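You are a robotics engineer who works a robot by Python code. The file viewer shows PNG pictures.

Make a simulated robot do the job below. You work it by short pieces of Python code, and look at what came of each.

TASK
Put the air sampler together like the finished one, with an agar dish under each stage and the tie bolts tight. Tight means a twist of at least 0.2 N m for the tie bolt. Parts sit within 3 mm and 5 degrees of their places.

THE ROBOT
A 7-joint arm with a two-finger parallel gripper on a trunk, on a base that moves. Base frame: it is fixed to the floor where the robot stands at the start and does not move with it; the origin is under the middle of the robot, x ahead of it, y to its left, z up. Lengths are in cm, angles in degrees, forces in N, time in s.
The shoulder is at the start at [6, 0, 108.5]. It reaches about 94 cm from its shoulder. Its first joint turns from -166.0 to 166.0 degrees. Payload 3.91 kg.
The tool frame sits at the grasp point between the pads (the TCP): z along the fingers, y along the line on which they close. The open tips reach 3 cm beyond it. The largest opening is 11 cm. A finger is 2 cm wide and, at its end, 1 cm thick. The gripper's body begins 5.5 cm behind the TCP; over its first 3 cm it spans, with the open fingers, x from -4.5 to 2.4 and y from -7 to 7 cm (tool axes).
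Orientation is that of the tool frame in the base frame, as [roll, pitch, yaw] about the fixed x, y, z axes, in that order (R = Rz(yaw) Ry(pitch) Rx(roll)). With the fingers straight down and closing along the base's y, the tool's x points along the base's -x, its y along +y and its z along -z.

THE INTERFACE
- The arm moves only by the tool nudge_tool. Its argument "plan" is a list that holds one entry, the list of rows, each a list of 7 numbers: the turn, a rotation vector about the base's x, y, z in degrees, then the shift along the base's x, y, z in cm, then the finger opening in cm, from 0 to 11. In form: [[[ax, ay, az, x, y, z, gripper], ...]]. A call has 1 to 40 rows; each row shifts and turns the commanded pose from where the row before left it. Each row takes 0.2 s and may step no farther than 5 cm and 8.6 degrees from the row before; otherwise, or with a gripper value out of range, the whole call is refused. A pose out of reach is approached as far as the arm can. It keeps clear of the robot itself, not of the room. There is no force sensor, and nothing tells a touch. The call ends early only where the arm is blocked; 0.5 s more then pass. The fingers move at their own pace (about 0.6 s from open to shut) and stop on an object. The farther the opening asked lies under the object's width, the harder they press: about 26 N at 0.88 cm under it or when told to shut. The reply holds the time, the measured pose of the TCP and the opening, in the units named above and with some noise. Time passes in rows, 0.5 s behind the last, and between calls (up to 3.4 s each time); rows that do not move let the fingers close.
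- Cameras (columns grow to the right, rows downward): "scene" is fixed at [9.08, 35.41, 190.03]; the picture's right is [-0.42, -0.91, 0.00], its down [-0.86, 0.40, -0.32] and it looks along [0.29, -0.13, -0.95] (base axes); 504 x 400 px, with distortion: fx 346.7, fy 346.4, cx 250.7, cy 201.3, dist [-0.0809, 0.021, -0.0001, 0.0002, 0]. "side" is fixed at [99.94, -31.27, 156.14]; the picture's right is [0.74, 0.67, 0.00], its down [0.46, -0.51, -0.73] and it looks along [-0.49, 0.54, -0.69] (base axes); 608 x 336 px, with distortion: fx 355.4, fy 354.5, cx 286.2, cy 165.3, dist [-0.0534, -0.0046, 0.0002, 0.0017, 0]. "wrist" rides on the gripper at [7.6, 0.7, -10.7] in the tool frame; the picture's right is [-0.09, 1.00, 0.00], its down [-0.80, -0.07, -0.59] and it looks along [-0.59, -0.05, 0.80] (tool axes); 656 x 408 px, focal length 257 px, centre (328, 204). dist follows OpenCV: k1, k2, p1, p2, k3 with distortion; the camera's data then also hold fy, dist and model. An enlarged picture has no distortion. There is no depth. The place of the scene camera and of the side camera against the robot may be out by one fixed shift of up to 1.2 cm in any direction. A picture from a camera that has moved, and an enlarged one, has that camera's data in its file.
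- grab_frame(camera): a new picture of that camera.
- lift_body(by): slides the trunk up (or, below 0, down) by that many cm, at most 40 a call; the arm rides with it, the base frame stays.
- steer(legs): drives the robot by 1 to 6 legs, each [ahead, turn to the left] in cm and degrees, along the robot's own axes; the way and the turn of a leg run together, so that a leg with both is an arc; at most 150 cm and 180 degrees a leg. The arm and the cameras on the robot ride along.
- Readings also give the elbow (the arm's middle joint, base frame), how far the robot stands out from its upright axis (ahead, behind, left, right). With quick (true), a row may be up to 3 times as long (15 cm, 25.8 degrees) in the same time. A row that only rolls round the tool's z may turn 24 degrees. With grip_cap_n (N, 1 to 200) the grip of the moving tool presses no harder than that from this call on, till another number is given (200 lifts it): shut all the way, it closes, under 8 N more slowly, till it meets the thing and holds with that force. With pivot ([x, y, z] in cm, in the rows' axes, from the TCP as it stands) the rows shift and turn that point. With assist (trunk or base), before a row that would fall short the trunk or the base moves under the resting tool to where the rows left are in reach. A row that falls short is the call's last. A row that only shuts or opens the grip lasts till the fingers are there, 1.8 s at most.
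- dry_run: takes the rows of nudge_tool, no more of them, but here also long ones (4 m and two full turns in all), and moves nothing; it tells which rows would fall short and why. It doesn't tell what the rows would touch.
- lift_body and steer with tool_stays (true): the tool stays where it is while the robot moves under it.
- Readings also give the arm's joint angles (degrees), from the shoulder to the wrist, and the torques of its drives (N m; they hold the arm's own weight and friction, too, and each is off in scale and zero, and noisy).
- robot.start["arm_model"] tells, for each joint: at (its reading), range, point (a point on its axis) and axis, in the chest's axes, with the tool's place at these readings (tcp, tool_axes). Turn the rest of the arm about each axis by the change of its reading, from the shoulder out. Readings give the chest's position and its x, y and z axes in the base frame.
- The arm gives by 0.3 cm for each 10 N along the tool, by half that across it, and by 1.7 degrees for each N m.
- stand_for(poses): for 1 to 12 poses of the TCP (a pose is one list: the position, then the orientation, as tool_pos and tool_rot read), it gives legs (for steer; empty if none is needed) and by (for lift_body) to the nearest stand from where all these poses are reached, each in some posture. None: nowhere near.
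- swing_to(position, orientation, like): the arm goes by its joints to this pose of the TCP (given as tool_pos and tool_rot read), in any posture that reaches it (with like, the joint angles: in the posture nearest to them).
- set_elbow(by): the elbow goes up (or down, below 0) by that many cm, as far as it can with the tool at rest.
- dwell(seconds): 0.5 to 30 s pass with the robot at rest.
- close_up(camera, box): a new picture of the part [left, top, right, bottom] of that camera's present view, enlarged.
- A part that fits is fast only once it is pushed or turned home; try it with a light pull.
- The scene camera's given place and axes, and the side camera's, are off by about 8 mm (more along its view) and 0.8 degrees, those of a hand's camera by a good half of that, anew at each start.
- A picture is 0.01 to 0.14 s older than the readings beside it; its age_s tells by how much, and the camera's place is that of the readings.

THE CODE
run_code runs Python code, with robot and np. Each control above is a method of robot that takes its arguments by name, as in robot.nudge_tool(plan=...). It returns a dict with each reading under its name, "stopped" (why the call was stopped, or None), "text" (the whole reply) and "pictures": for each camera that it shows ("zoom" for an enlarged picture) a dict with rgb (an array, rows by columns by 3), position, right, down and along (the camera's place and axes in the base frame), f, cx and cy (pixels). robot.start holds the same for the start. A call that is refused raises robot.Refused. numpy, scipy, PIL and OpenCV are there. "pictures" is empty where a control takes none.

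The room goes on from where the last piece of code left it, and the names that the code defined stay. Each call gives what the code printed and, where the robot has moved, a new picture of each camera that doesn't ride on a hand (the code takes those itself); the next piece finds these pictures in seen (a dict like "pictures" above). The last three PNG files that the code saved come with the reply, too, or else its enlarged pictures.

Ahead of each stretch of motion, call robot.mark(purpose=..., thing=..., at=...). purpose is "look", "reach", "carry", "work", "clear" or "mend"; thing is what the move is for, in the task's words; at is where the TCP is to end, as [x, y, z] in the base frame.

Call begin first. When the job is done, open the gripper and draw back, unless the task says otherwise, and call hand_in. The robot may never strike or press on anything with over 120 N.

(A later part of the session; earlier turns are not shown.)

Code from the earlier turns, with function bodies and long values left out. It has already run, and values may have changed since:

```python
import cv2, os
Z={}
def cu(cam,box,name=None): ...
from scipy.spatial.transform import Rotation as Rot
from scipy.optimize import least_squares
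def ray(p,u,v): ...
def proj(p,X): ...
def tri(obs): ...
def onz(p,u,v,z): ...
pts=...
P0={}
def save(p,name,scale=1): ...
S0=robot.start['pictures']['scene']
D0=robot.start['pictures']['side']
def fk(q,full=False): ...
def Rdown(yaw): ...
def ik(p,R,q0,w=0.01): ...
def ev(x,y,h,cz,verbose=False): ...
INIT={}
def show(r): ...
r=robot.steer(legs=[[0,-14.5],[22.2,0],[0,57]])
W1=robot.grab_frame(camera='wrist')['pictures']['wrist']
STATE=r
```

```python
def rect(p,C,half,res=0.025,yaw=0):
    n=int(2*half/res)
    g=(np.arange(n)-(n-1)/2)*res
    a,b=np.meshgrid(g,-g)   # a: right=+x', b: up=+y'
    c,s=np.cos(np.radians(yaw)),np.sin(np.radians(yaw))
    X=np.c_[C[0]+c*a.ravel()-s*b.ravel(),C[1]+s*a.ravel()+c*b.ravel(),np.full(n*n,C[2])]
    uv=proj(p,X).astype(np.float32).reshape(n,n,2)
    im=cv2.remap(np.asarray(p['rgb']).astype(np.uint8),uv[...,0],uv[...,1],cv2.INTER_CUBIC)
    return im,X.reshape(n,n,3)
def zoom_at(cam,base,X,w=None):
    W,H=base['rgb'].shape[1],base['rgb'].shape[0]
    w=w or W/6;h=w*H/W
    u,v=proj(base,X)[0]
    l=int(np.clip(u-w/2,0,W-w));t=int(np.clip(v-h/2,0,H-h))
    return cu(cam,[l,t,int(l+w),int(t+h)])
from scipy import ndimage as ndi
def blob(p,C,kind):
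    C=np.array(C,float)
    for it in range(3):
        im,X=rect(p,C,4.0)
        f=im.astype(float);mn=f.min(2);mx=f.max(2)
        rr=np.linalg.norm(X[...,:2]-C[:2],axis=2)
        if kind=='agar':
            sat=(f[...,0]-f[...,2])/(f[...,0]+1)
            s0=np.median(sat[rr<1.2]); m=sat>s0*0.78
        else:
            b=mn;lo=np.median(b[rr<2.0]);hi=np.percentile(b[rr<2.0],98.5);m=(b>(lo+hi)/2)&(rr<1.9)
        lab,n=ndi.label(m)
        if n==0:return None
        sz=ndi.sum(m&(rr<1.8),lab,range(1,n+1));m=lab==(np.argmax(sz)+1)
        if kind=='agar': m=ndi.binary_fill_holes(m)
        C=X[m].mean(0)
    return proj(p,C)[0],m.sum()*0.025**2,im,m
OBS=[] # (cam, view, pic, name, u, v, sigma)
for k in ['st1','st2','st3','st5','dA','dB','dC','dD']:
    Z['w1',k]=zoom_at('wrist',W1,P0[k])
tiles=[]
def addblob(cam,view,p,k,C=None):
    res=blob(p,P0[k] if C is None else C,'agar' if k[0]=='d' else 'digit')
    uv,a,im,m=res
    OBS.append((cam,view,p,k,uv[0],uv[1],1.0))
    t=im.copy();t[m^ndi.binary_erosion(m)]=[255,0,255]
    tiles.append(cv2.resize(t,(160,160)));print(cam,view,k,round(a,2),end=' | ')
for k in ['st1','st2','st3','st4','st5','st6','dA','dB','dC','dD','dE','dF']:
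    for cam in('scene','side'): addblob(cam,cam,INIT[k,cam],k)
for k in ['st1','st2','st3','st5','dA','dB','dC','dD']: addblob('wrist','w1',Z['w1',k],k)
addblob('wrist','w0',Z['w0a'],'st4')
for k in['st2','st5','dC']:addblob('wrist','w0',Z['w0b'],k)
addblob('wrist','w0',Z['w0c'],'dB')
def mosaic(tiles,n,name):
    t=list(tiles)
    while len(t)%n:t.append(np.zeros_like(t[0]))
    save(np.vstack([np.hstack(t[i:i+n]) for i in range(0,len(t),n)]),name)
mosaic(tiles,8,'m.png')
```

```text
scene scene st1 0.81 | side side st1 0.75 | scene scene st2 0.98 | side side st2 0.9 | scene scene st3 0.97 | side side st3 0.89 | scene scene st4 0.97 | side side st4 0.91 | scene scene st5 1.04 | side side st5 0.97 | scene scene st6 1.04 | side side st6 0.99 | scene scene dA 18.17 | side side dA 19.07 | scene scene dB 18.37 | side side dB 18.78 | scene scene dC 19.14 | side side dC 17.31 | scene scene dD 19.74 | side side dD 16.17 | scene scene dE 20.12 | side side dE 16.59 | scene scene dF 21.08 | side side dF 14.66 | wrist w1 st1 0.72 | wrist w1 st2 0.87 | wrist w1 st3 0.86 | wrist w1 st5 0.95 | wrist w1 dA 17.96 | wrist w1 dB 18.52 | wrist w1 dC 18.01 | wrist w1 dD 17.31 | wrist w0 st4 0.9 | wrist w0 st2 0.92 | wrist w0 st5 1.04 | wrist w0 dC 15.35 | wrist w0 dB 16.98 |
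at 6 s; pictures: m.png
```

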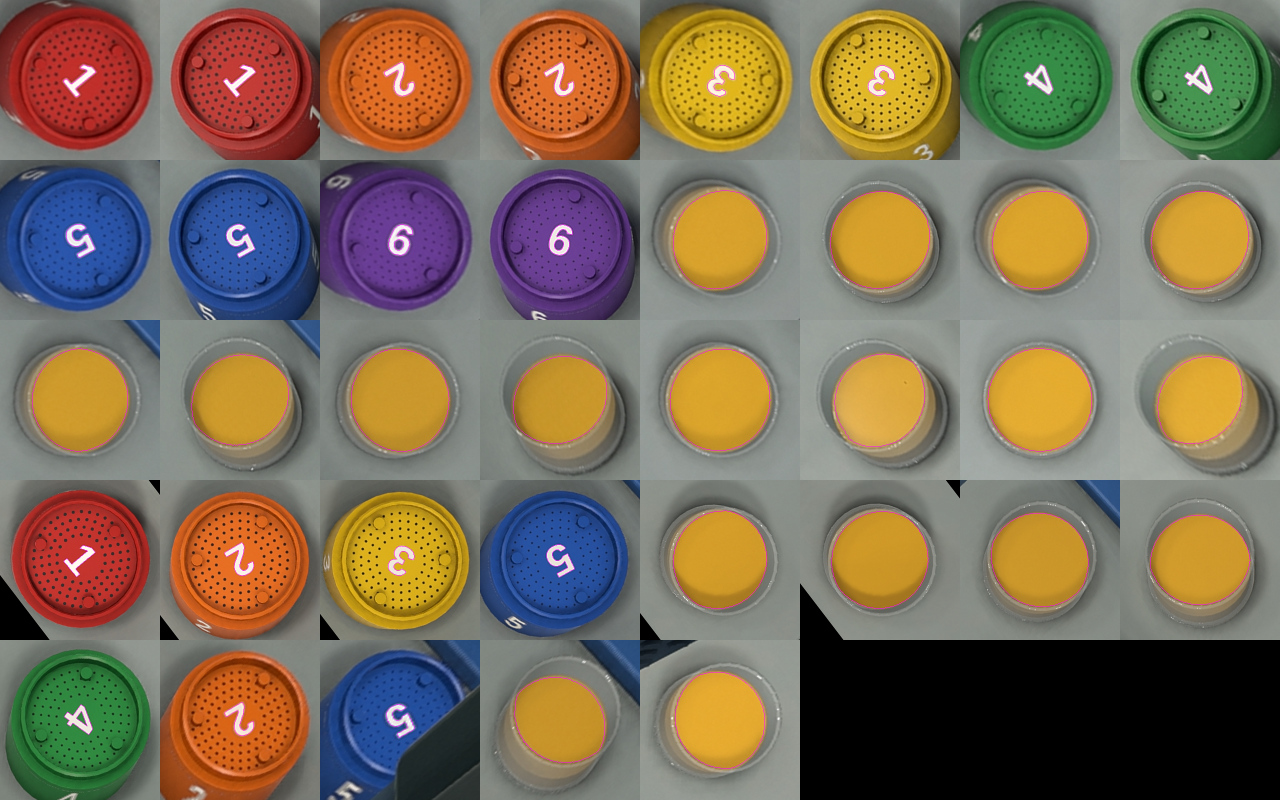

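```python
def addpt(cam,view,p,k,u,v,s=1.5): OBS.append((cam,view,p,k,u,v,s))
for k,o in pts.items():
    if k[:2]=='st' or k[0]=='d' or k=='bc': continue
    for n,u,v in o:
        cam='scene' if 'scene' in n else 'side'; addpt(cam,cam,Z[n],k,u,v,2.0)
for k,(u,v) in dict(s1=(248,161),s3=(483,136),s2=(300,348),pip1=(281,190),pip3=(378,180),pip2=(302,272)).items(): addpt('wrist','w1',Z['w1base'],k,u,v)
for k,(u,v) in dict(pip1=(268,154),pip2=(198,162),pip3=(238,215)).items(): addpt('scene','scene',Z['base_scene'],k,u,v)
for k,(u,v) in dict(pip2=(309,189),pip3=(273,177)).items(): addpt('side','side',Z['base_side'],k,u,v)
CAL={c:np.zeros(6) for c in('scene','side','wrist')};VN={};PT={}
def corr(p,c,vn=None):
    R=np.c_[p['right'],p['down'],p['along']]
    U,_,Vt=np.linalg.svd(R);R=U@Vt
    pos=np.array(p['position'])+R@c[:3];R=R@Rot.from_rotvec(np.radians(c[3:6])).as_matrix()
    if vn is not None:
        pos=pos+vn[:3];R=Rot.from_rotvec(np.radians(vn[3:])).as_matrix()@R
    q=dict(p);q.update(position=pos,right=R[:,0],down=R[:,1],along=R[:,2]);return q
def C(p,cam,view=None): return corr(p,CAL[cam],VN.get(view))
EXTRA=[]
def bundle(verbose=True):
    names=sorted({o[3] for o in OBS}); names=[k for k in names if len({o[1] for o in OBS if o[3]==k})>=2]
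    obs=[o for o in OBS if o[3] in names]
    views=sorted({o[1] for o in obs if o[0]=='wrist'});cams=['scene','side','wrist']
    X0=[PT[k] if k in PT else tri([(C(o[2],o[0]),o[4],o[5]) for o in obs if o[3]==k])[0] for k in names]
    x0=np.r_[np.concatenate([CAL[c] for c in cams]),np.concatenate([VN.get(v,np.zeros(6)) for v in views]),np.ravel(X0)]
    nv=len(views)
    def un(x):
        return {c:x[6*i:6*i+6] for i,c in enumerate(cams)},{v:x[18+6*i:24+6*i] for i,v in enumerate(views)},dict(zip(names,x[18+6*nv:].reshape(-1,3)))
    groups={}
    for i,o in enumerate(obs): groups.setdefault((id(o[2]),o[0],o[1]),[]).append(i)
    def f(x):
        ca,vn,pt=un(x);res=np.zeros((len(obs),2))
        for (_,cam,view),idx in groups.items():
            q=corr(obs[idx[0]][2],ca[cam],vn.get(view))
            uv=proj(q,np.array([pt[obs[i][3]] for i in idx]))
            res[idx]=(uv-np.array([obs[i][4:6] for i in idx]))/np.array([obs[i][6] for i in idx])[:,None]
        pr=[ca['scene']/[.9,.9,1.2,.6,.6,.6],ca['side']/[.9,.9,1.2,.6,.6,.6],ca['wrist']/[.3,.3,.4,.35,.35,.35]]+[vn[v]/[.05,.05,.05,.07,.07,.07] for v in views]
        ex=[np.atleast_1d(e(pt,ca)) for e in EXTRA]
        return np.concatenate([res.ravel()]+pr+ex)
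    s=least_squares(f,x0,loss='soft_l1',f_scale=2)
    ca,vn,pt=un(s.x);CAL.update(ca);VN.update(vn);PT.update(pt)
    cov=np.linalg.inv(s.jac.T@s.jac);sd=np.sqrt(np.diag(cov))
    res=s.fun[:2*len(obs)].reshape(-1,2)
    if verbose:
        print('rms',res.std())
        for i,c in enumerate(cams):print(c,ca[c],sd[6*i:6*i+6])
        for o,e in zip(obs,res):
            if np.abs(e).max()>2.5: print('out',o[1],o[3],e)
    return dict(zip(names,sd[18+6*nv:].reshape(-1,3))),vn
EXTRA.append(lambda pt,ca:(np.array([pt['st%d'%i][2] for i in range(2,7)])-pt['st1'][2])/0.03)
EXTRA.append(lambda pt,ca:(np.array([pt['d'+i][2] for i in 'BCDEF'])-pt['dA'][2])/0.05)
sd,vn=bundle()
for k in PT:print(k,PT[k],sd[k])
print(vn)
```

```text
rms 0.20846544932986535
scene [ 0.22  0.79  2.04  0.22  0.86 -0.38] [0.41 0.35 0.56 0.15 0.2  0.24]
side [ 0.68  0.61  0.76  0.15 -0.45  0.22] [0.49 0.52 0.65 0.11 0.21 0.2 ]
wrist [-0.26 -0.09 -0.74  0.19 -0.3  -0.33] [0.26 0.26 0.43 0.17 0.18 0.21]
b1 [79.83 35.84 96.74] [0.48 0.36 0.58]
b2 [84.37 31.12 96.73] [0.51 0.37 0.58]
b3 [88.88 26.27 96.7 ] [0.53 0.37 0.58]
cap [26.36 35.12 80.45] [0.23 0.25 0.67]
conetop [27.24 53.81 85.51] [0.26 0.33 0.65]
dA [80.57  3.43 79.94] [0.47 0.31 0.61]
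dB [70.56 -0.09 79.94] [0.4  0.29 0.61]
dC [69.98 35.86 79.95] [0.39 0.28 0.62]
dD [55.08 50.46 79.94] [0.32 0.31 0.62]
dE [38.25 22.66 79.94] [0.2  0.17 0.61]
dF [10.96 51.74 79.93] [0.24 0.29 0.62]
ear1 [32.26 52.77 80.5 ] [0.27 0.34 0.68]
ear2 [23.85 50.35 80.25] [0.26 0.32 0.68]
ear3 [25.91 58.79 80.33] [0.28 0.37 0.69]
fb1 [ 66.05  62.19 102.86] [0.41 0.41 0.53]
fb2 [ 68.58  70.55 102.88] [0.44 0.47 0.54]
fb3 [ 60.08  68.66 102.84] [0.39 0.44 0.54]
fcap [ 64.96  67.06 105.25] [0.41 0.44 0.53]
p1 [67.91 48.88 92.7 ] [0.41 0.38 0.59]
p2 [71.76 44.79 92.76] [0.44 0.37 0.61]
p3 [75.65 40.72 92.62] [0.46 0.37 0.61]
pip1 [47.28 33.84 86.67] [0.25 0.22 0.59]
pip2 [48.44 37.5  86.65] [0.26 0.24 0.59]
pip3 [44.69 36.64 86.64] [0.24 0.22 0.59]
s1 [47.93 31.03 88.23] [0.25 0.21 0.59]
s2 [50.5  39.45 88.1 ] [0.27 0.26 0.59]
s3 [41.96 37.45 88.08] [0.23 0.23 0.59]
st1 [63.42  9.16 81.09] [0.34 0.24 0.61]
st2 [63.73 26.26 81.09] [0.34 0.24 0.61]
st3 [72.73 14.3  81.09] [0.41 0.26 0.61]
st4 [47.84 13.24 81.09] [0.25 0.19 0.61]
st5 [78.19 24.44 81.08] [0.44 0.28 0.61]
st6 [89.71 13.12 81.08] [0.53 0.33 0.61]
{'w0': array([-0.01,  0.01, -0.02, -0.01,  0.04, -0.  ]), 'w1': array([ 0.01, -0.01,  0.03,  0.02, -0.02,  0.01])}
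at 6 s; pictures: none, as the robot has not moved
```

```python
def toolT(r): return np.array(r['tool_pos'],float),Rot.from_euler('xyz',r['tool_rot'],degrees=True).as_matrix()
tp,tR=toolT(STATE)
def tipsX(tp,tR,g,z=3.0):
    return np.array([tp+tR@np.array([x,s*(g/2+t),z]) for s in(-1,1) for x,t in((1,0),(-1,0),(-1,1),(1,1))])
def draw(p,Xs,scale=1,col=(255,0,255),im=None,closed=True,pts=False):
    if im is None:
        im=np.asarray(p['rgb']).astype(np.uint8)
        im=cv2.resize(im,None,fx=scale,fy=scale,interpolation=cv2.INTER_CUBIC) if scale!=1 else im.copy()
    for X in Xs:
        uv=(proj(p,X)+0.5)*scale-0.5
        if pts:
            for a in uv: cv2.circle(im,tuple(np.round(a*16).astype(int)),24,col,-1,cv2.LINE_AA,4)
        else: cv2.polylines(im,[np.round(uv*16).astype(np.int32)],closed,col,1,cv2.LINE_AA,4)
    return im
T=tipsX(tp,tR,11.0)
Z['fL']=cu('wrist',[185,155,295,223]);Z['fR']=cu('wrist',[380,140,490,208])
Z['fside']=cu('side',[265,90,366,146]);Z['fscene']=cu('scene',[175,50,259,116])
a=[draw(C(Z[k],'wrist','w1'),[T[:4],T[4:]]) for k in('fL','fR')]
save(np.hstack(a),'a.png')
save(draw(C(Z['fside'],'side'),[T[:4],T[4:]],2),'b.png')
save(draw(C(Z['fscene'],'scene'),[T[:4],T[4:]],2),'c.png')
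```

```text
at 6 s; pictures: a.png, b.png, c.png
```

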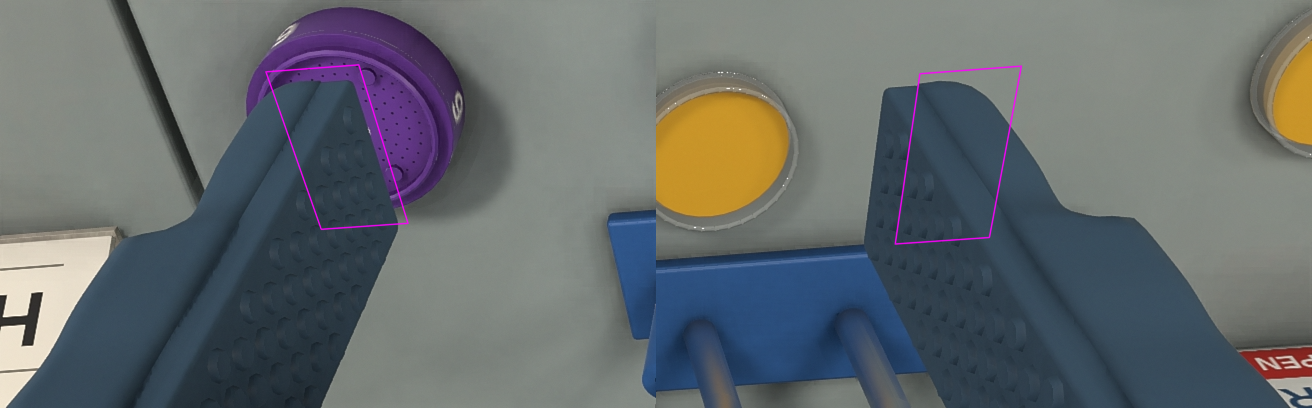

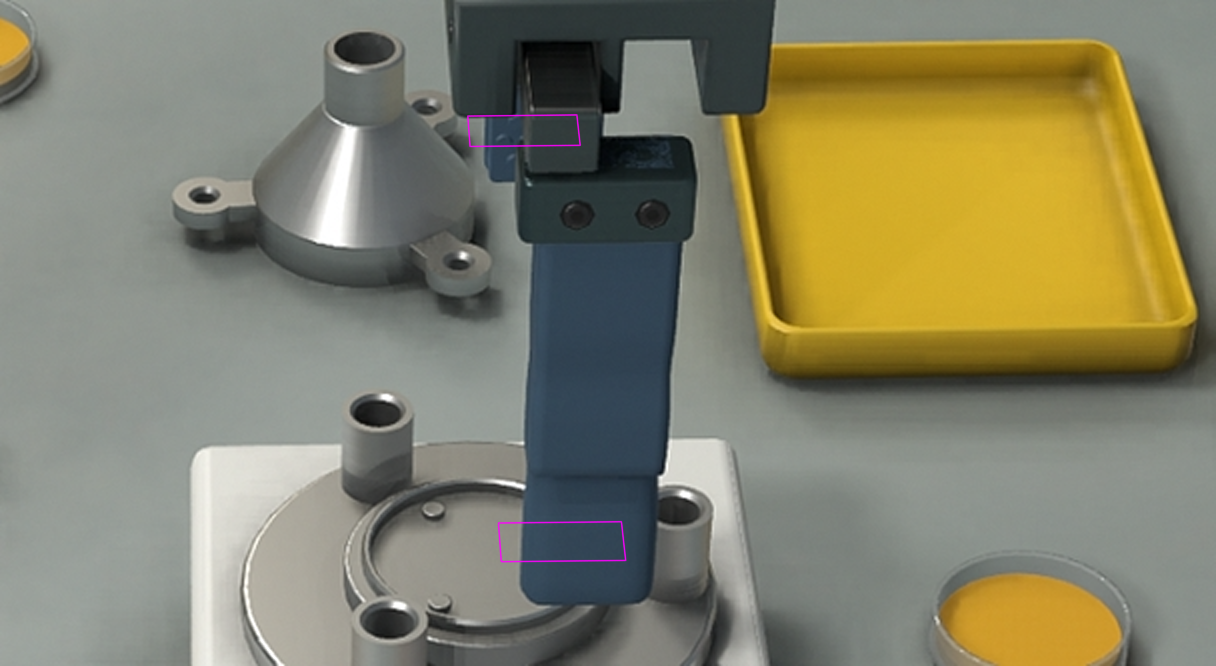

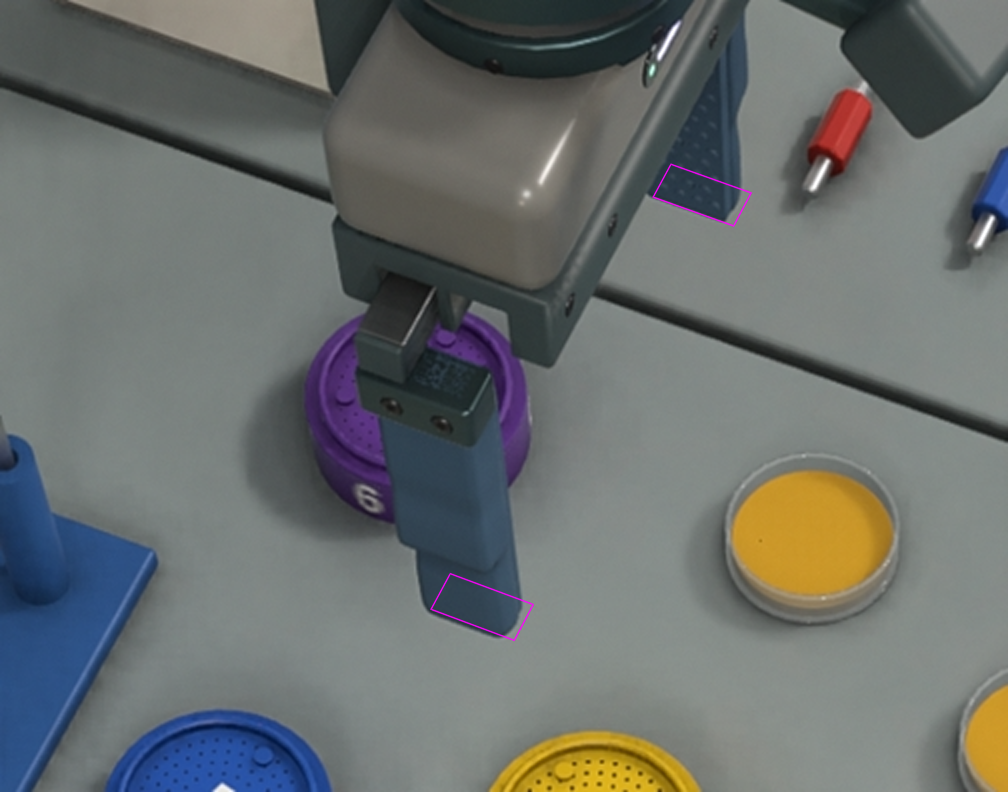

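```python
FIX=[('wrist',Z['fL'],tp+tR@[1,-5.5,3],352,81,6),('wrist',Z['fL'],tp+tR@[-1,-5.5,3],398,228,6),
('wrist',Z['fR'],tp+tR@[1,5.5,3],228,88,6),('wrist',Z['fR'],tp+tR@[-1,5.5,3],209,252,6),
('side',Z['fside'],tp+tR@[1,-6.4,3],260,302,3),('side',Z['fside'],tp+tR@[-1,-6.4,3],326.5,301.5,3),('side',Z['fside'],tp+tR@[1,5.5,3],243,91,3),
('scene',Z['fscene'],tp+tR@[-1,6.4,3],212.5,305,3),('scene',Z['fscene'],tp+tR@[1,6.4,3],253.5,320,3),('scene',Z['fscene'],tp+tR@[1,-5.5,3],364,109.5,3),('scene',Z['fscene'],tp+tR@[-1,-5.5,3],325,96.5,3)]
def fixres(pt,ca): return np.concatenate([(proj(corr(p,ca[c]),X)[0]-[u,v])/s for c,p,X,u,v,s in FIX])
EXTRA.append(fixres)
sd,vn=bundle()
print(fixres(PT,CAL).reshape(-1,2).T)
for k in PT:print(k,PT[k],sd[k])
print(vn)
```

```text
rms 0.22597439891868387
scene [ 0.28  0.63  2.22  0.17  0.9  -0.35] [0.29 0.24 0.27 0.12 0.15 0.15]
side [ 0.3  -0.21  1.28  0.09 -0.41  0.25] [0.19 0.14 0.23 0.1  0.13 0.14]
wrist [-0.07 -0.12 -1.2   0.18 -0.24 -0.23] [0.05 0.05 0.08 0.13 0.12 0.13]
[[-0.08  0.35 -0.3  -0.68  0.45 -0.85  0.39  0.01  0.25 -0.26 -0.7 ]
 [-0.65  0.46 -0.16 -0.03 -0.49 -0.54 -0.12 -0.73 -0.54  0.93  0.44]]
b1 [79.2  35.64 97.45] [0.19 0.21 0.25]
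b2 [83.7  30.97 97.44] [0.19 0.21 0.24]
b3 [88.15 26.17 97.41] [0.19 0.21 0.24]
cap [26.25 34.96 81.29] [0.2 0.2 0.3]
conetop [27.14 53.49 86.3 ] [0.21 0.23 0.3 ]
dA [79.91  3.55 80.78] [0.11 0.09 0.13]
dB [69.99  0.07 80.78] [0.09 0.08 0.13]
dC [69.46 35.67 80.8 ] [0.1  0.12 0.14]
dD [54.71 50.16 80.79] [0.12 0.15 0.14]
dE [38.02 22.61 80.79] [0.1  0.1  0.14]
dF [11.   51.45 80.77] [0.2  0.19 0.15]
ear1 [32.11 52.45 81.33] [0.21 0.24 0.32]
ear2 [23.77 50.06 81.08] [0.22 0.23 0.32]
ear3 [25.82 58.42 81.15] [0.23 0.25 0.33]
fb1 [ 65.59  61.74 103.51] [0.18 0.2  0.17]
fb2 [ 68.1   70.02 103.52] [0.19 0.22 0.18]
fb3 [ 59.68  68.16 103.48] [0.19 0.21 0.18]
fcap [ 64.51  66.57 105.88] [0.18 0.21 0.17]
p1 [67.41 48.57 93.44] [0.18 0.23 0.24]
p2 [71.22 44.51 93.5 ] [0.21 0.23 0.28]
p3 [75.07 40.48 93.37] [0.2  0.22 0.27]
pip1 [46.98 33.68 87.46] [0.1  0.11 0.17]
pip2 [48.12 37.3  87.45] [0.1  0.12 0.15]
pip3 [44.41 36.45 87.44] [0.11 0.12 0.15]
s1 [47.62 30.9  89.  ] [0.09 0.11 0.17]
s2 [50.17 39.24 88.87] [0.11 0.14 0.17]
s3 [41.71 37.26 88.87] [0.11 0.13 0.16]
st1 [62.94  9.23 81.93] [0.07 0.07 0.12]
st2 [63.26 26.16 81.93] [0.08 0.09 0.13]
st3 [72.15 14.31 81.93] [0.08 0.08 0.13]
st4 [47.5  13.26 81.94] [0.07 0.07 0.12]
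st5 [77.58 24.35 81.93] [0.1  0.1  0.13]
st6 [88.98 13.14 81.93] [0.13 0.12 0.13]
{'w0': array([-0.  ,  0.02, -0.02, -0.01,  0.03, -0.01]), 'w1': array([-0.01,  0.01,  0.04,  0.02, -0.01,  0.02])}
at 6 s; pictures: none, as the robot has not moved
```

```python
def circ(c,r,z=None,n=72):
    a=np.linspace(0,2*np.pi,n,endpoint=False)
    return np.c_[c[0]+r*np.cos(a),c[1]+r*np.sin(a),np.full(n,c[2] if z is None else z)]
def crop(p,X,w,h,scale):
    u,v=proj(p,X)[0]
    l,t=u-w/2,v-h/2
    M=np.array([[scale,0,-l*scale],[0,scale,-t*scale]])
    q=dict(p);q['rgb']=cv2.warpAffine(np.asarray(p['rgb']).astype(np.uint8),M,(int(w*scale),int(h*scale)),flags=cv2.INTER_CUBIC)
    q['f']=p['f']*scale
    if 'fy' in p:q['fy']=p['fy']*scale
    q['cx']=(p['cx']-l)*scale;q['cy']=(p['cy']-t)*scale
    return q
def grid(q,step=50):
    im=np.asarray(q['rgb'] if isinstance(q,dict) else q).astype(np.uint8).copy()
    for x in range(0,im.shape[1],step):
        cv2.line(im,(x,0),(x,6),(255,255,0),1)
        if x%(2*step)==0:cv2.putText(im,str(x),(x+2,16),0,0.35,(255,255,0),1)
    for y in range(0,im.shape[0],step):
        cv2.line(im,(0,y),(6,y),(255,255,0),1)
        if y%(2*step)==0:cv2.putText(im,str(y),(8,y+4),0,0.35,(255,255,0),1)
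    return im
q1=crop(C(INIT['st4','side'],'side'),PT['st4'],220,200,3)
q2=crop(C(Z['w0a'],'wrist','w0'),PT['st4'],330,300,2)
save(np.hstack([q1['rgb'],q2['rgb']]),'a.png')
q3=crop(C(INIT['dE','side'],'side'),PT['dE'],165,150,4)
q4=crop(C(Z['w0b'],'wrist','w0'),PT['dC'],165,150,4)
save(np.hstack([q3['rgb'],q4['rgb']]),'b.png')
q5=crop(C(INIT['bc','side'],'side'),PT['pip1'],330,220,4)
save(q5['rgb'],'c.png')
```

```text
at 6 s; pictures: a.png, b.png, c.png
```

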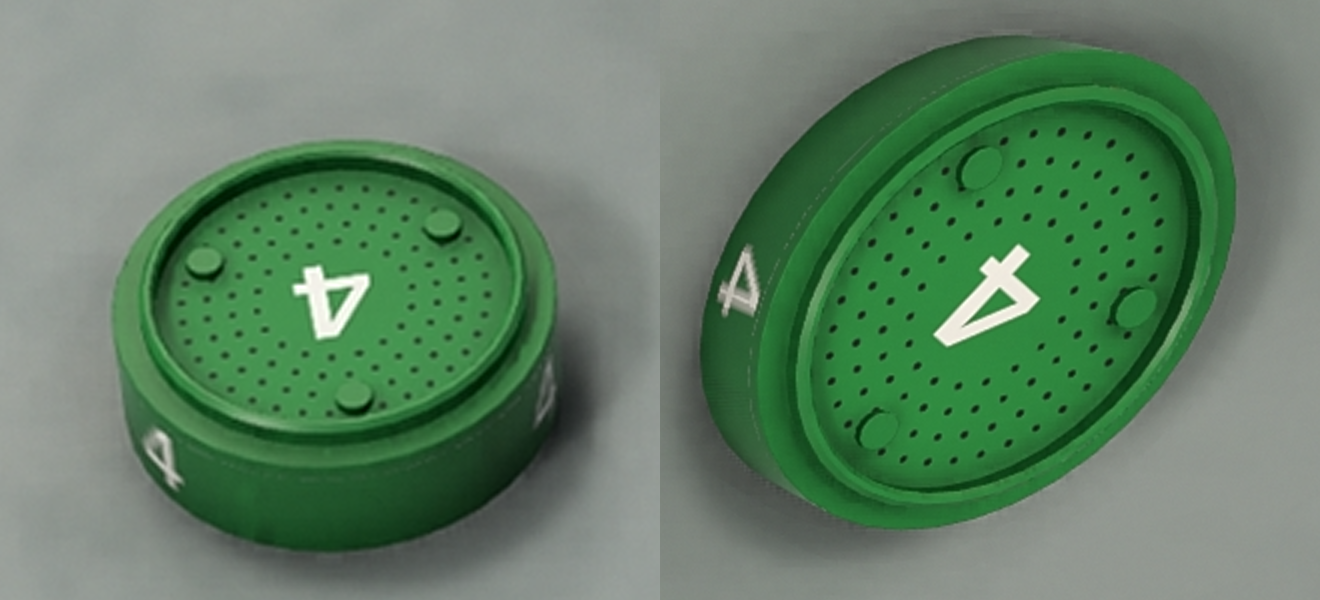

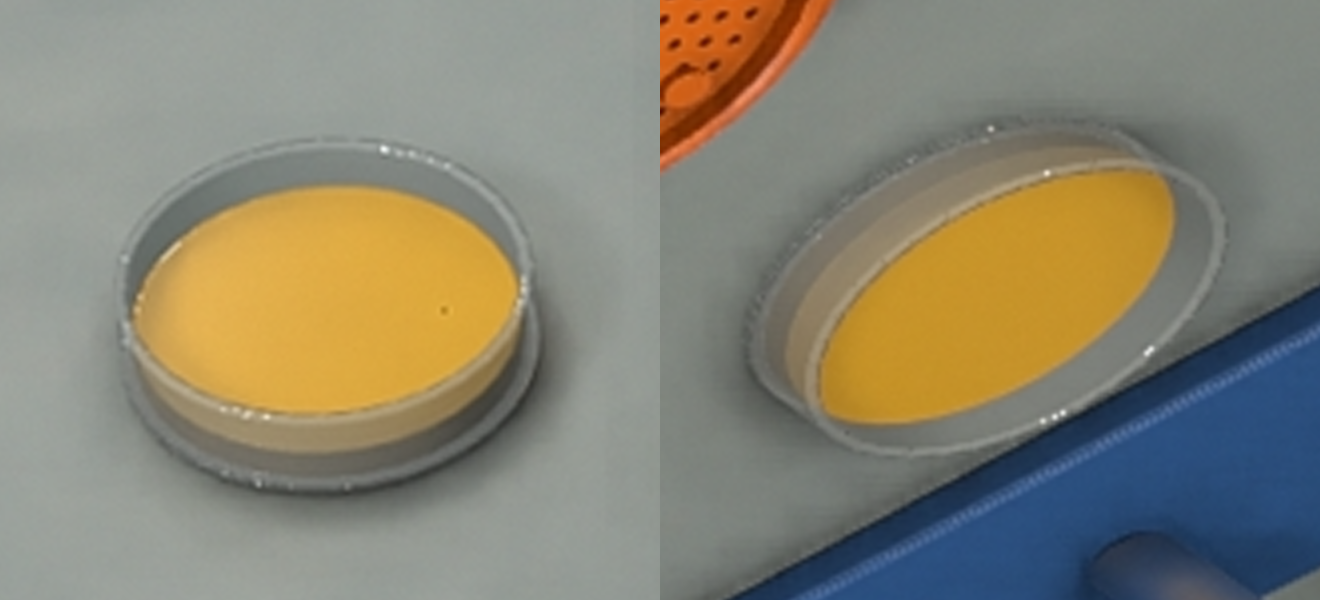

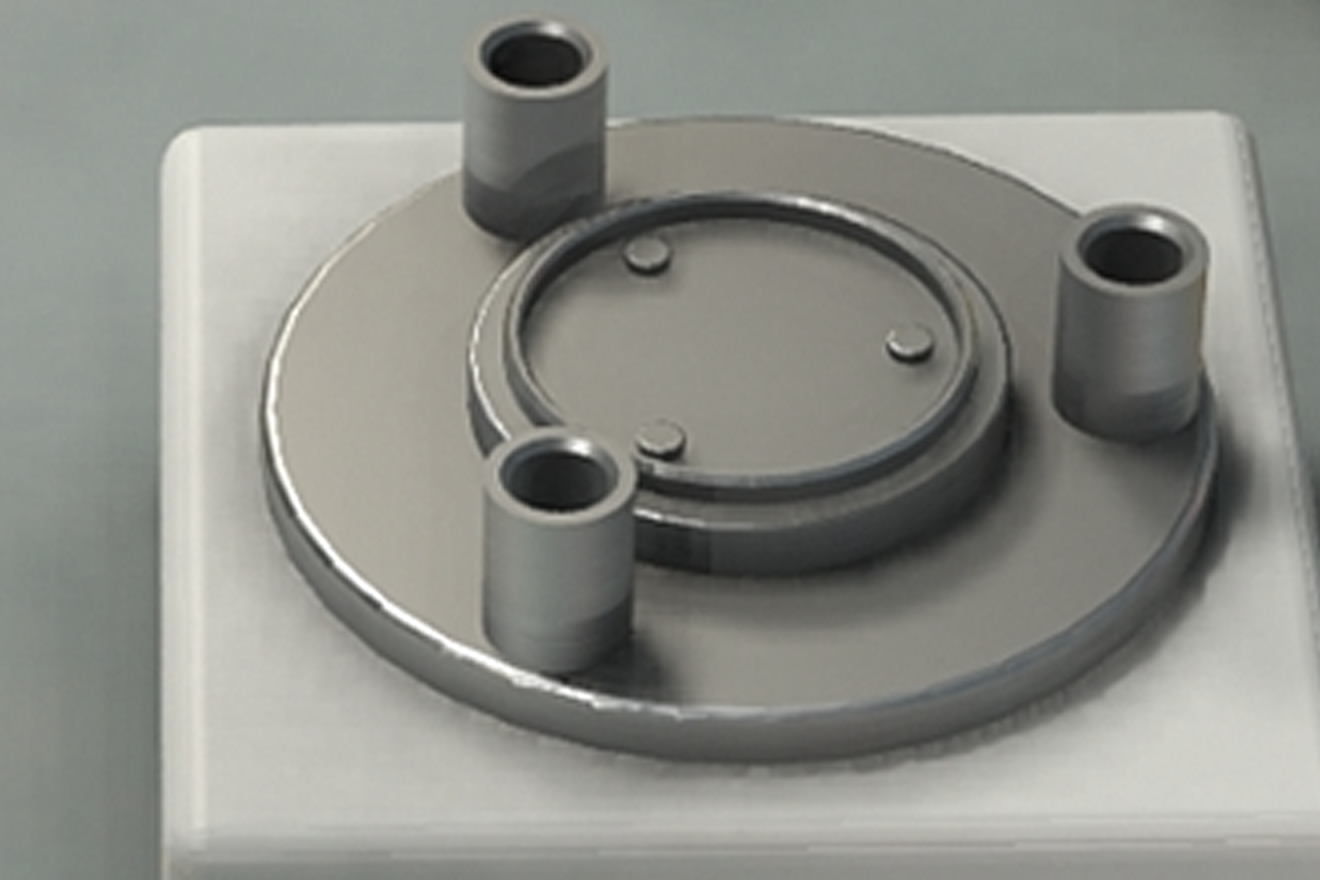

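```python
def fitcoax(c0,circs,fix={}):
    # circs: {name:(r0,z0,[(pic,[(u,v)..]),..])}
    names=list(circs)
    x0=np.r_[c0[:2],np.ravel([circs[n][:2] for n in names])]
    rays={n:[ray(p,u,v) for p,l in circs[n][2] for u,v in l] for n in names}
    def f(x):
        res=[]
        for i,n in enumerate(names):
            r,z=x[2+2*i:4+2*i]
            for o,d in rays[n]:
                X=o+d*(z-o[2])/d[2];res.append((np.hypot(*(X[:2]-x[:2]))-r)/0.03)
            res.append((r-circs[n][0])/fix.get(n+'r',1.0));res.append((z-circs[n][1])/fix.get(n+'z',2.0))
        res+=list((x[:2]-c0[:2])/fix.get('c',0.5))
        return res
    s=least_squares(f,x0,loss='soft_l1')
    return s.x[:2],{n:s.x[2+2*i:4+2*i] for i,n in enumerate(names)},np.std(s.fun)
sh=lambda l:[(u-660,v) for u,v in l]
c,g,e=fitcoax(PT['st4'],{
'sh':(3.5,81.9,[(q1,[(111,305),(558,295),(330,466)]),(q2,sh([(1236,190),(900,528),(1100,48),(762,380),(1100,441)]))]),
'bot':(3.5,80,[(q1,[(330,551),(200,518),(480,503)]),(q2,sh([(700,350),(830,132),(1000,36)]))]),
'ringo':(3.0,82.3,[(q1,[(140,295),(528,285),(335,431)]),(q2,sh([(1100,85),(797,385),(915,503),(1218,210)]))]),
},{'botr':0.05})
print(c,g,e)
a=[draw(q,[circ(c,*v) for v in g.values()]) for q in(q1,q2)];save(np.hstack(a),'a.png')
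c,g,e=fitcoax(PT['dE'],{
'rim':(2.7,81.2,[(q3,[(113,290),(537,270),(330,137),(310,421)])]),
'bot':(2.8,80,[(q3,[(320,491),(542,350),(121,385)])]),
'agar':(2.5,80.6,[(q3,[(330,186),(520,295),(133,315)])]),
},{'c':0.02})
print(c,g,e)
a=[draw(q3,[circ(c,*v) for v in g.values()]),draw(q4,[circ(PT['dC'],*v) for v in g.values()])];save(np.hstack(a),'b.png')
BC=np.mean([PT['pip1'],PT['pip2'],PT['pip3']],0);print(BC,np.mean([PT['s1'],PT['s2'],PT['s3']],0))
c,g,e=fitcoax(BC,{
'plate':(6.2,86.5,[(q5,[(262,410),(1219,420),(740,116),(740,708)])]),
'sh':(3.5,87.3,[(q5,[(467,365),(1012,355),(740,526)])]),
'shb':(3.5,86.5,[(q5,[(740,574)])]),
'ringo':(3.0,87.6,[(q5,[(503,335),(978,335),(740,191),(740,483)])]),
},{'c':0.02,'shbr':0.01})
print(c,g,e)
save(draw(q5,[circ(c,*v) for v in g.values()]),'c.png')
for k in('s1','s2','s3','pip1','pip2','pip3'):
    d=PT[k]-BC;print(k,np.hypot(*d[:2]),np.degrees(np.arctan2(d[1],d[0])))
```

```text
[47.53 13.33] {'sh': array([ 3.48, 81.92]), 'bot': array([ 3.47, 79.94]), 'ringo': array([ 3.04, 82.22])} 1.9458493078901913
[37.99 22.58] {'rim': array([ 2.75, 81.22]), 'bot': array([ 2.8 , 80.03]), 'agar': array([ 2.54, 80.52])} 0.576410191936868
[46.5  35.81 87.45] [46.5  35.8  88.91]
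[46.51 35.81] {'plate': array([ 6.11, 86.54]), 'sh': array([ 3.51, 87.38]), 'shb': array([ 3.5 , 86.58]), 'ringo': array([ 3.02, 87.65])} 1.1332021461107
s1 5.040981031320844 -77.26144620710097
s2 5.0187148525426215 43.02137488087325
s3 5.00773644076157 163.24277394715273
pip1 2.181819993008763 -77.37652877633305
pip2 2.2009146833146502 42.602026067385864
pip3 2.19213997629423 163.04491881308292
at 6 s; pictures: a.png, b.png, c.png
```

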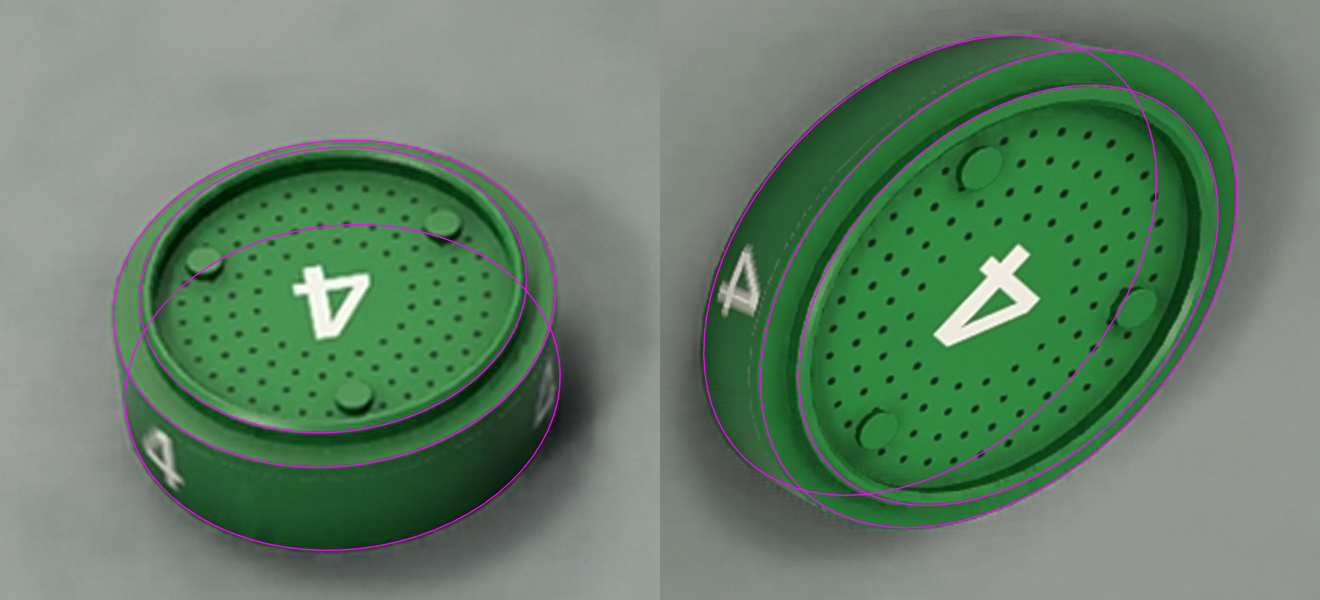

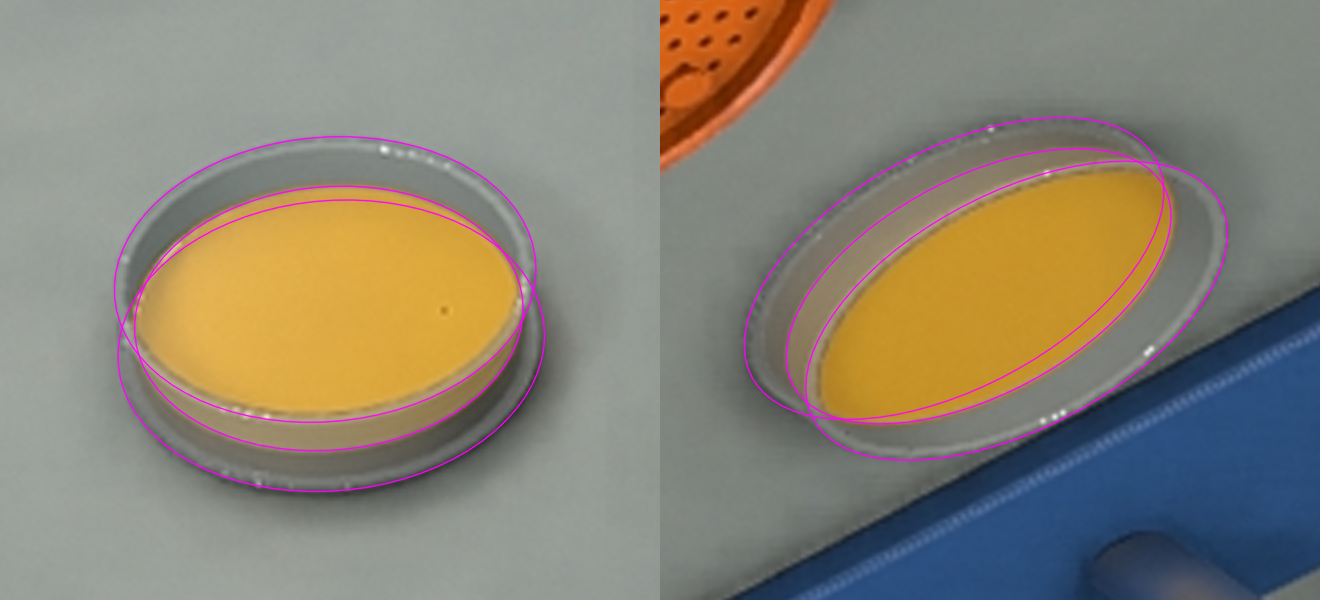

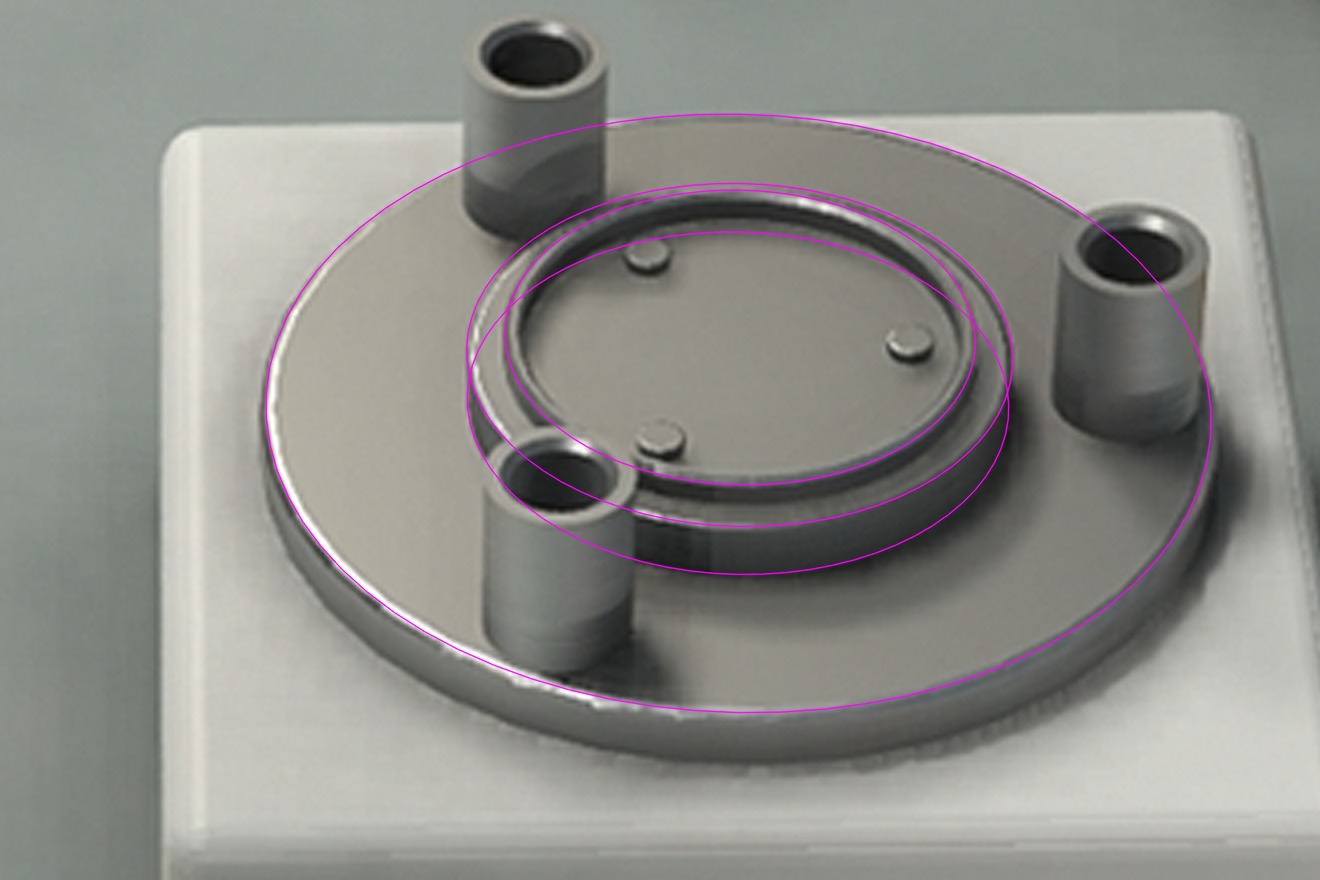

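```python
p=C(cu('side',[200,0,420,150]),'side')
tp,tR=toolT(STATE)
def box(xr,yr,z): return np.array([tp+tR@[x,y,z] for x,y in((xr[0],yr[0]),(xr[1],yr[0]),(xr[1],yr[1]),(xr[0],yr[1]))])
save(draw(p,[box((-4.5,2.4),(-7,7),-5.5),box((-4.5,4.5),(0,0),-14),box((-5,5),(0,0),-20.5)],2),'a.png')
p2=C(cu('scene',[150,0,280,110]),'scene')
save(draw(p2,[box((-4.5,2.4),(-7,7),-5.5),circ(tp+tR@[0,0,-14],4.5)],2),'b.png')
NV=np.array([np.cos(np.radians(42.8)),np.sin(np.radians(42.8)),0]);UV=np.array([-NV[1],NV[0],0])
nu=lambda X:np.array([X@NV,X@UV,X[2]])
print('sign foot',nu(onz(C(S0,'scene'),527/2.5,147/2.5,80)),nu(onz(C(W1,'wrist','w1'),408/2,387/2,80)))
print('sign top',nu(tri([(C(S0,'scene'),420/2.5,0),(C(D0,'side'),1210/2.2,582/2.2)])[0]))
for k in PT: print(k,nu(PT[k]),end='; ')
```

```text
sign foot [ 79.07 -62.42  80.  ] [ 78.89 -61.82  80.  ]
sign top [ 93.08 -61.29 104.79]
b1 [ 82.33 -27.66  97.45]; b2 [ 82.45 -34.14  97.44]; b3 [ 82.46 -40.7   97.41]; cap [43.02  7.82 81.29]; conetop [56.26 20.8  86.3 ]; dA [ 61.04 -51.69  80.78]; dB [ 51.4  -47.5   80.78]; dC [ 75.2  -21.02  80.8 ]; dD [74.22 -0.37 80.79]; dE [43.26 -9.24 80.79]; dF [43.03 30.27 80.77]; ear1 [59.19 16.66 81.33]; ear2 [51.46 20.58 81.08]; ear3 [58.64 25.32 81.15]; fb1 [ 90.07   0.74 103.51]; fb2 [ 97.54   5.11 103.52]; fb3 [ 90.1    9.46 103.48]; fcap [ 92.57   5.01 105.88]; p1 [ 82.46 -10.17  93.44]; p2 [ 82.5  -15.73  93.5 ]; p3 [ 82.59 -21.3   93.37]; pip1 [57.36 -7.21 87.46]; pip2 [60.66 -5.33 87.45]; pip3 [57.35 -3.43 87.44]; s1 [55.93 -9.68 89.  ]; s2 [63.47 -5.3  88.87]; s3 [55.92 -1.   88.87]; st1 [ 52.45 -35.99  81.93]; st2 [ 64.19 -23.79  81.93]; st3 [ 62.66 -38.52  81.93]; st4 [ 43.86 -22.54  81.94]; st5 [ 73.46 -34.84  81.93]; st6 [ 74.21 -50.82  81.93];
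at 6 s; pictures: a.png, b.png
```

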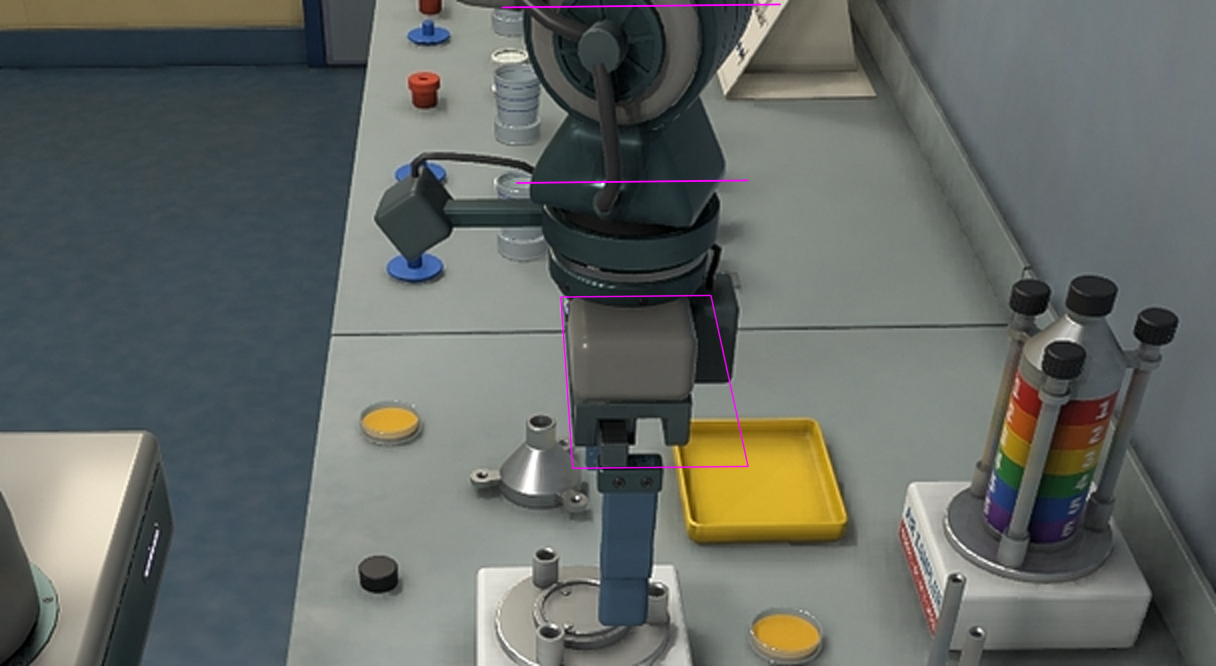

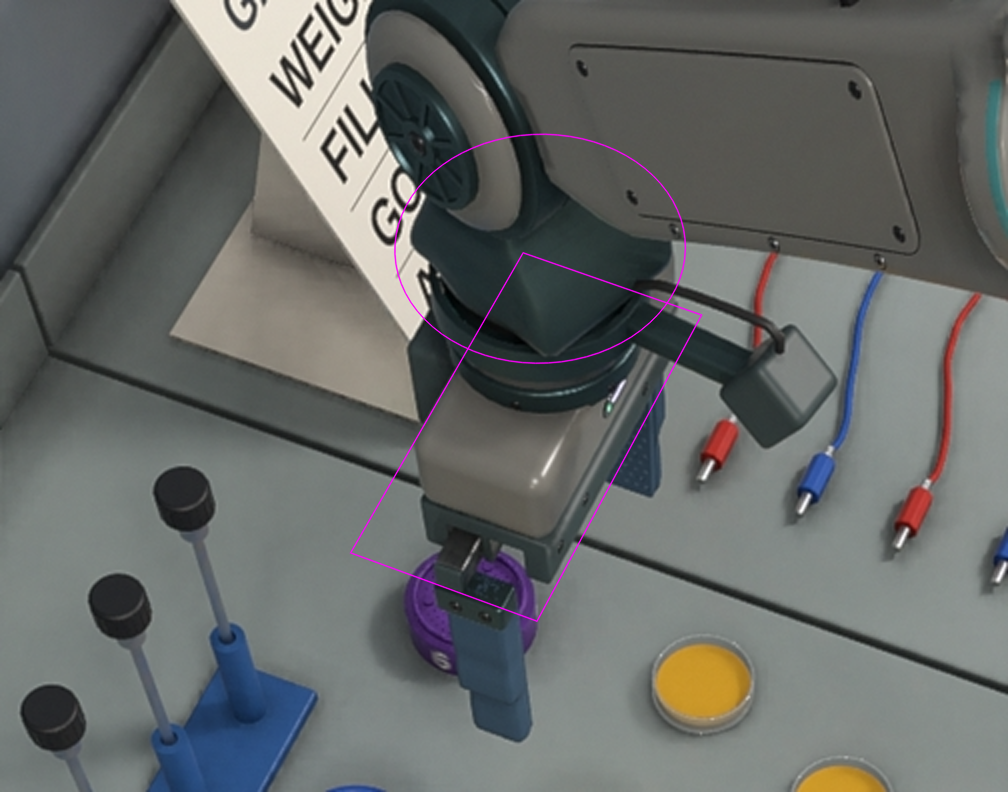

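```python
def yawof(r):
    R=toolT(r)[1];return np.degrees(np.arctan2(-R[1,0],-R[0,0]))
CMD=np.r_[STATE['tool_pos'],42.5,11.0]
def mkpath(wps,vmax=4.2,blend=4.0,vend=0.7,vstart=1.0,wmax=7.5,acc=1.3):
    P=[CMD.copy()]
    for w in wps:
        w=list(w);P.append(np.array([P[-1][i] if (i>=len(w) or w[i] is None) else w[i] for i in range(5)],float))
    P=np.array(P);wt=np.array([1,1,1,vmax/wmax,0.0])
    L=lambda a,b:np.linalg.norm((a-b)*wt)
    pts=[P[0]]
    for i in range(1,len(P)-1):
        la,lb=L(P[i-1],P[i]),L(P[i],P[i+1])
        ra=min(blend,la*(0.5 if i>1 else 0.8));rb=min(blend,lb*(0.5 if i<len(P)-2 else 0.8))
        a=P[i]+(P[i-1]-P[i])*ra/max(la,1e-9);b=P[i]+(P[i+1]-P[i])*rb/max(lb,1e-9)
        for t in np.linspace(0,1,12):pts.append((1-t)**2*a+2*t*(1-t)*P[i]+t*t*b)
    pts.append(P[-1]);pts=np.array(pts)
    s=np.r_[0,np.cumsum(np.linalg.norm(np.diff(pts,axis=0)*wt,axis=1)+1e-9)];S=s[-1]
    ss=[0]
    while ss[-1]<S-1e-6:
        x=ss[-1];v=min(vmax,np.sqrt(vstart**2+2*acc*x),np.sqrt(vend**2+1.4*acc*max(S-x-vend,0)*0.6))
        ss.append(x+v)
    ss=np.array(ss)*S/ss[-1] if len(ss)>1 else np.array([0,S])
    return np.array([np.interp(ss,s,pts[:,i]) for i in range(5)]).T
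def torows(Q):
    D=np.diff(Q,axis=0)
    return [[0,0,float(d[3]),float(d[0]),float(d[1]),float(d[2]),float(np.clip(q[4],0,11))] for d,q in zip(D,Q[1:])]
LOG=[]
def send(rows,**kw):
    global CMD,STATE
    for i in range(0,len(rows),40):
        ch=rows[i:i+40]
        r=robot.nudge_tool(plan=[ch],**kw);STATE=r
        A=np.array(ch);CMD=np.r_[CMD[:3]+A[:,3:6].sum(0),CMD[3]+A[:,2].sum(),A[-1,6]]
        LOG.append((CMD.copy(),r))
        print('t',r['time'],'cmd',CMD,'err',np.array(r['tool_pos'])-CMD[:3],'rot',r['tool_rot'][:2],'dyaw %.1f'%((yawof(r)-CMD[3]+180)%360-180),'gap',r['finger_gap'],'STOP '+str(r['stopped']) if r['stopped'] else '')
        if r['stopped']: print(r['text']);raise RuntimeError('stopped')
    print('  q',r['joint angles'],'tq',r['joint torques'],'chest z',r['chest position'][2])
    return r
def go(wps,cap=None,post=[],**kw):
    rows=torows(mkpath(wps,**kw))+post
    return send(rows,**({'grip_cap_n':cap} if cap else {}))
def grip(g): return [0,0,0,0,0,0,g]
def wpic(): return robot.grab_frame(camera='wrist')['pictures']['wrist']
VIEWS={}
def view(name):
    w=wpic();VIEWS[name]=(w,STATE);return w
def wz(name,X,size):
    w=VIEWS[name][0];q=C(w,'wrist',name);u,v=proj(q,X)[0]
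    d=(np.array(X)-q['position'])@q['along'];h=max(68,size/d*257);wd=h*656/408
    l=int(np.clip(u-wd/2,0,656-wd));t=int(np.clip(v-h/2,0,408-h))
    return cu('wrist',[l,t,int(l+wd),int(t+h)])
ZB=79.95;YAW=42.8
d=PT['dB']
robot.mark(purpose='reach',thing='agar dish',at=[d[0],d[1],ZB+3.4])
go([[d[0],d[1],97,YAW,7.5],[d[0],d[1],ZB+3.4+3.5,YAW,7.5]],blend=8)
w=view('w2');save(w,'w.png',2)
Z['w2','dB']=wz('w2',d,8)
save(draw(C(Z['w2','dB'],'wrist'),[circ(d,2.75,ZB+1.25),circ(d,2.78,ZB+0.05),circ(d,2.54,ZB+0.57)],2),'a.png')
```

```text
t 9.3 cmd [69.99  0.07 86.85 42.8   7.5 ] err [ 0.14 -0.05 -0.06] rot [-179.9, -0.2] dyaw -0.1 gap 7.47 
  q [30.8, 43.4, -11.6, 116.9, 21.4, 21.6, -59.4] tq [0.87, -18.83, -1.96, -4.46, -0.07, 0.03, -0.04] chest z 113.47
at 9 s; pictures: scene, side, w.png, a.png
```

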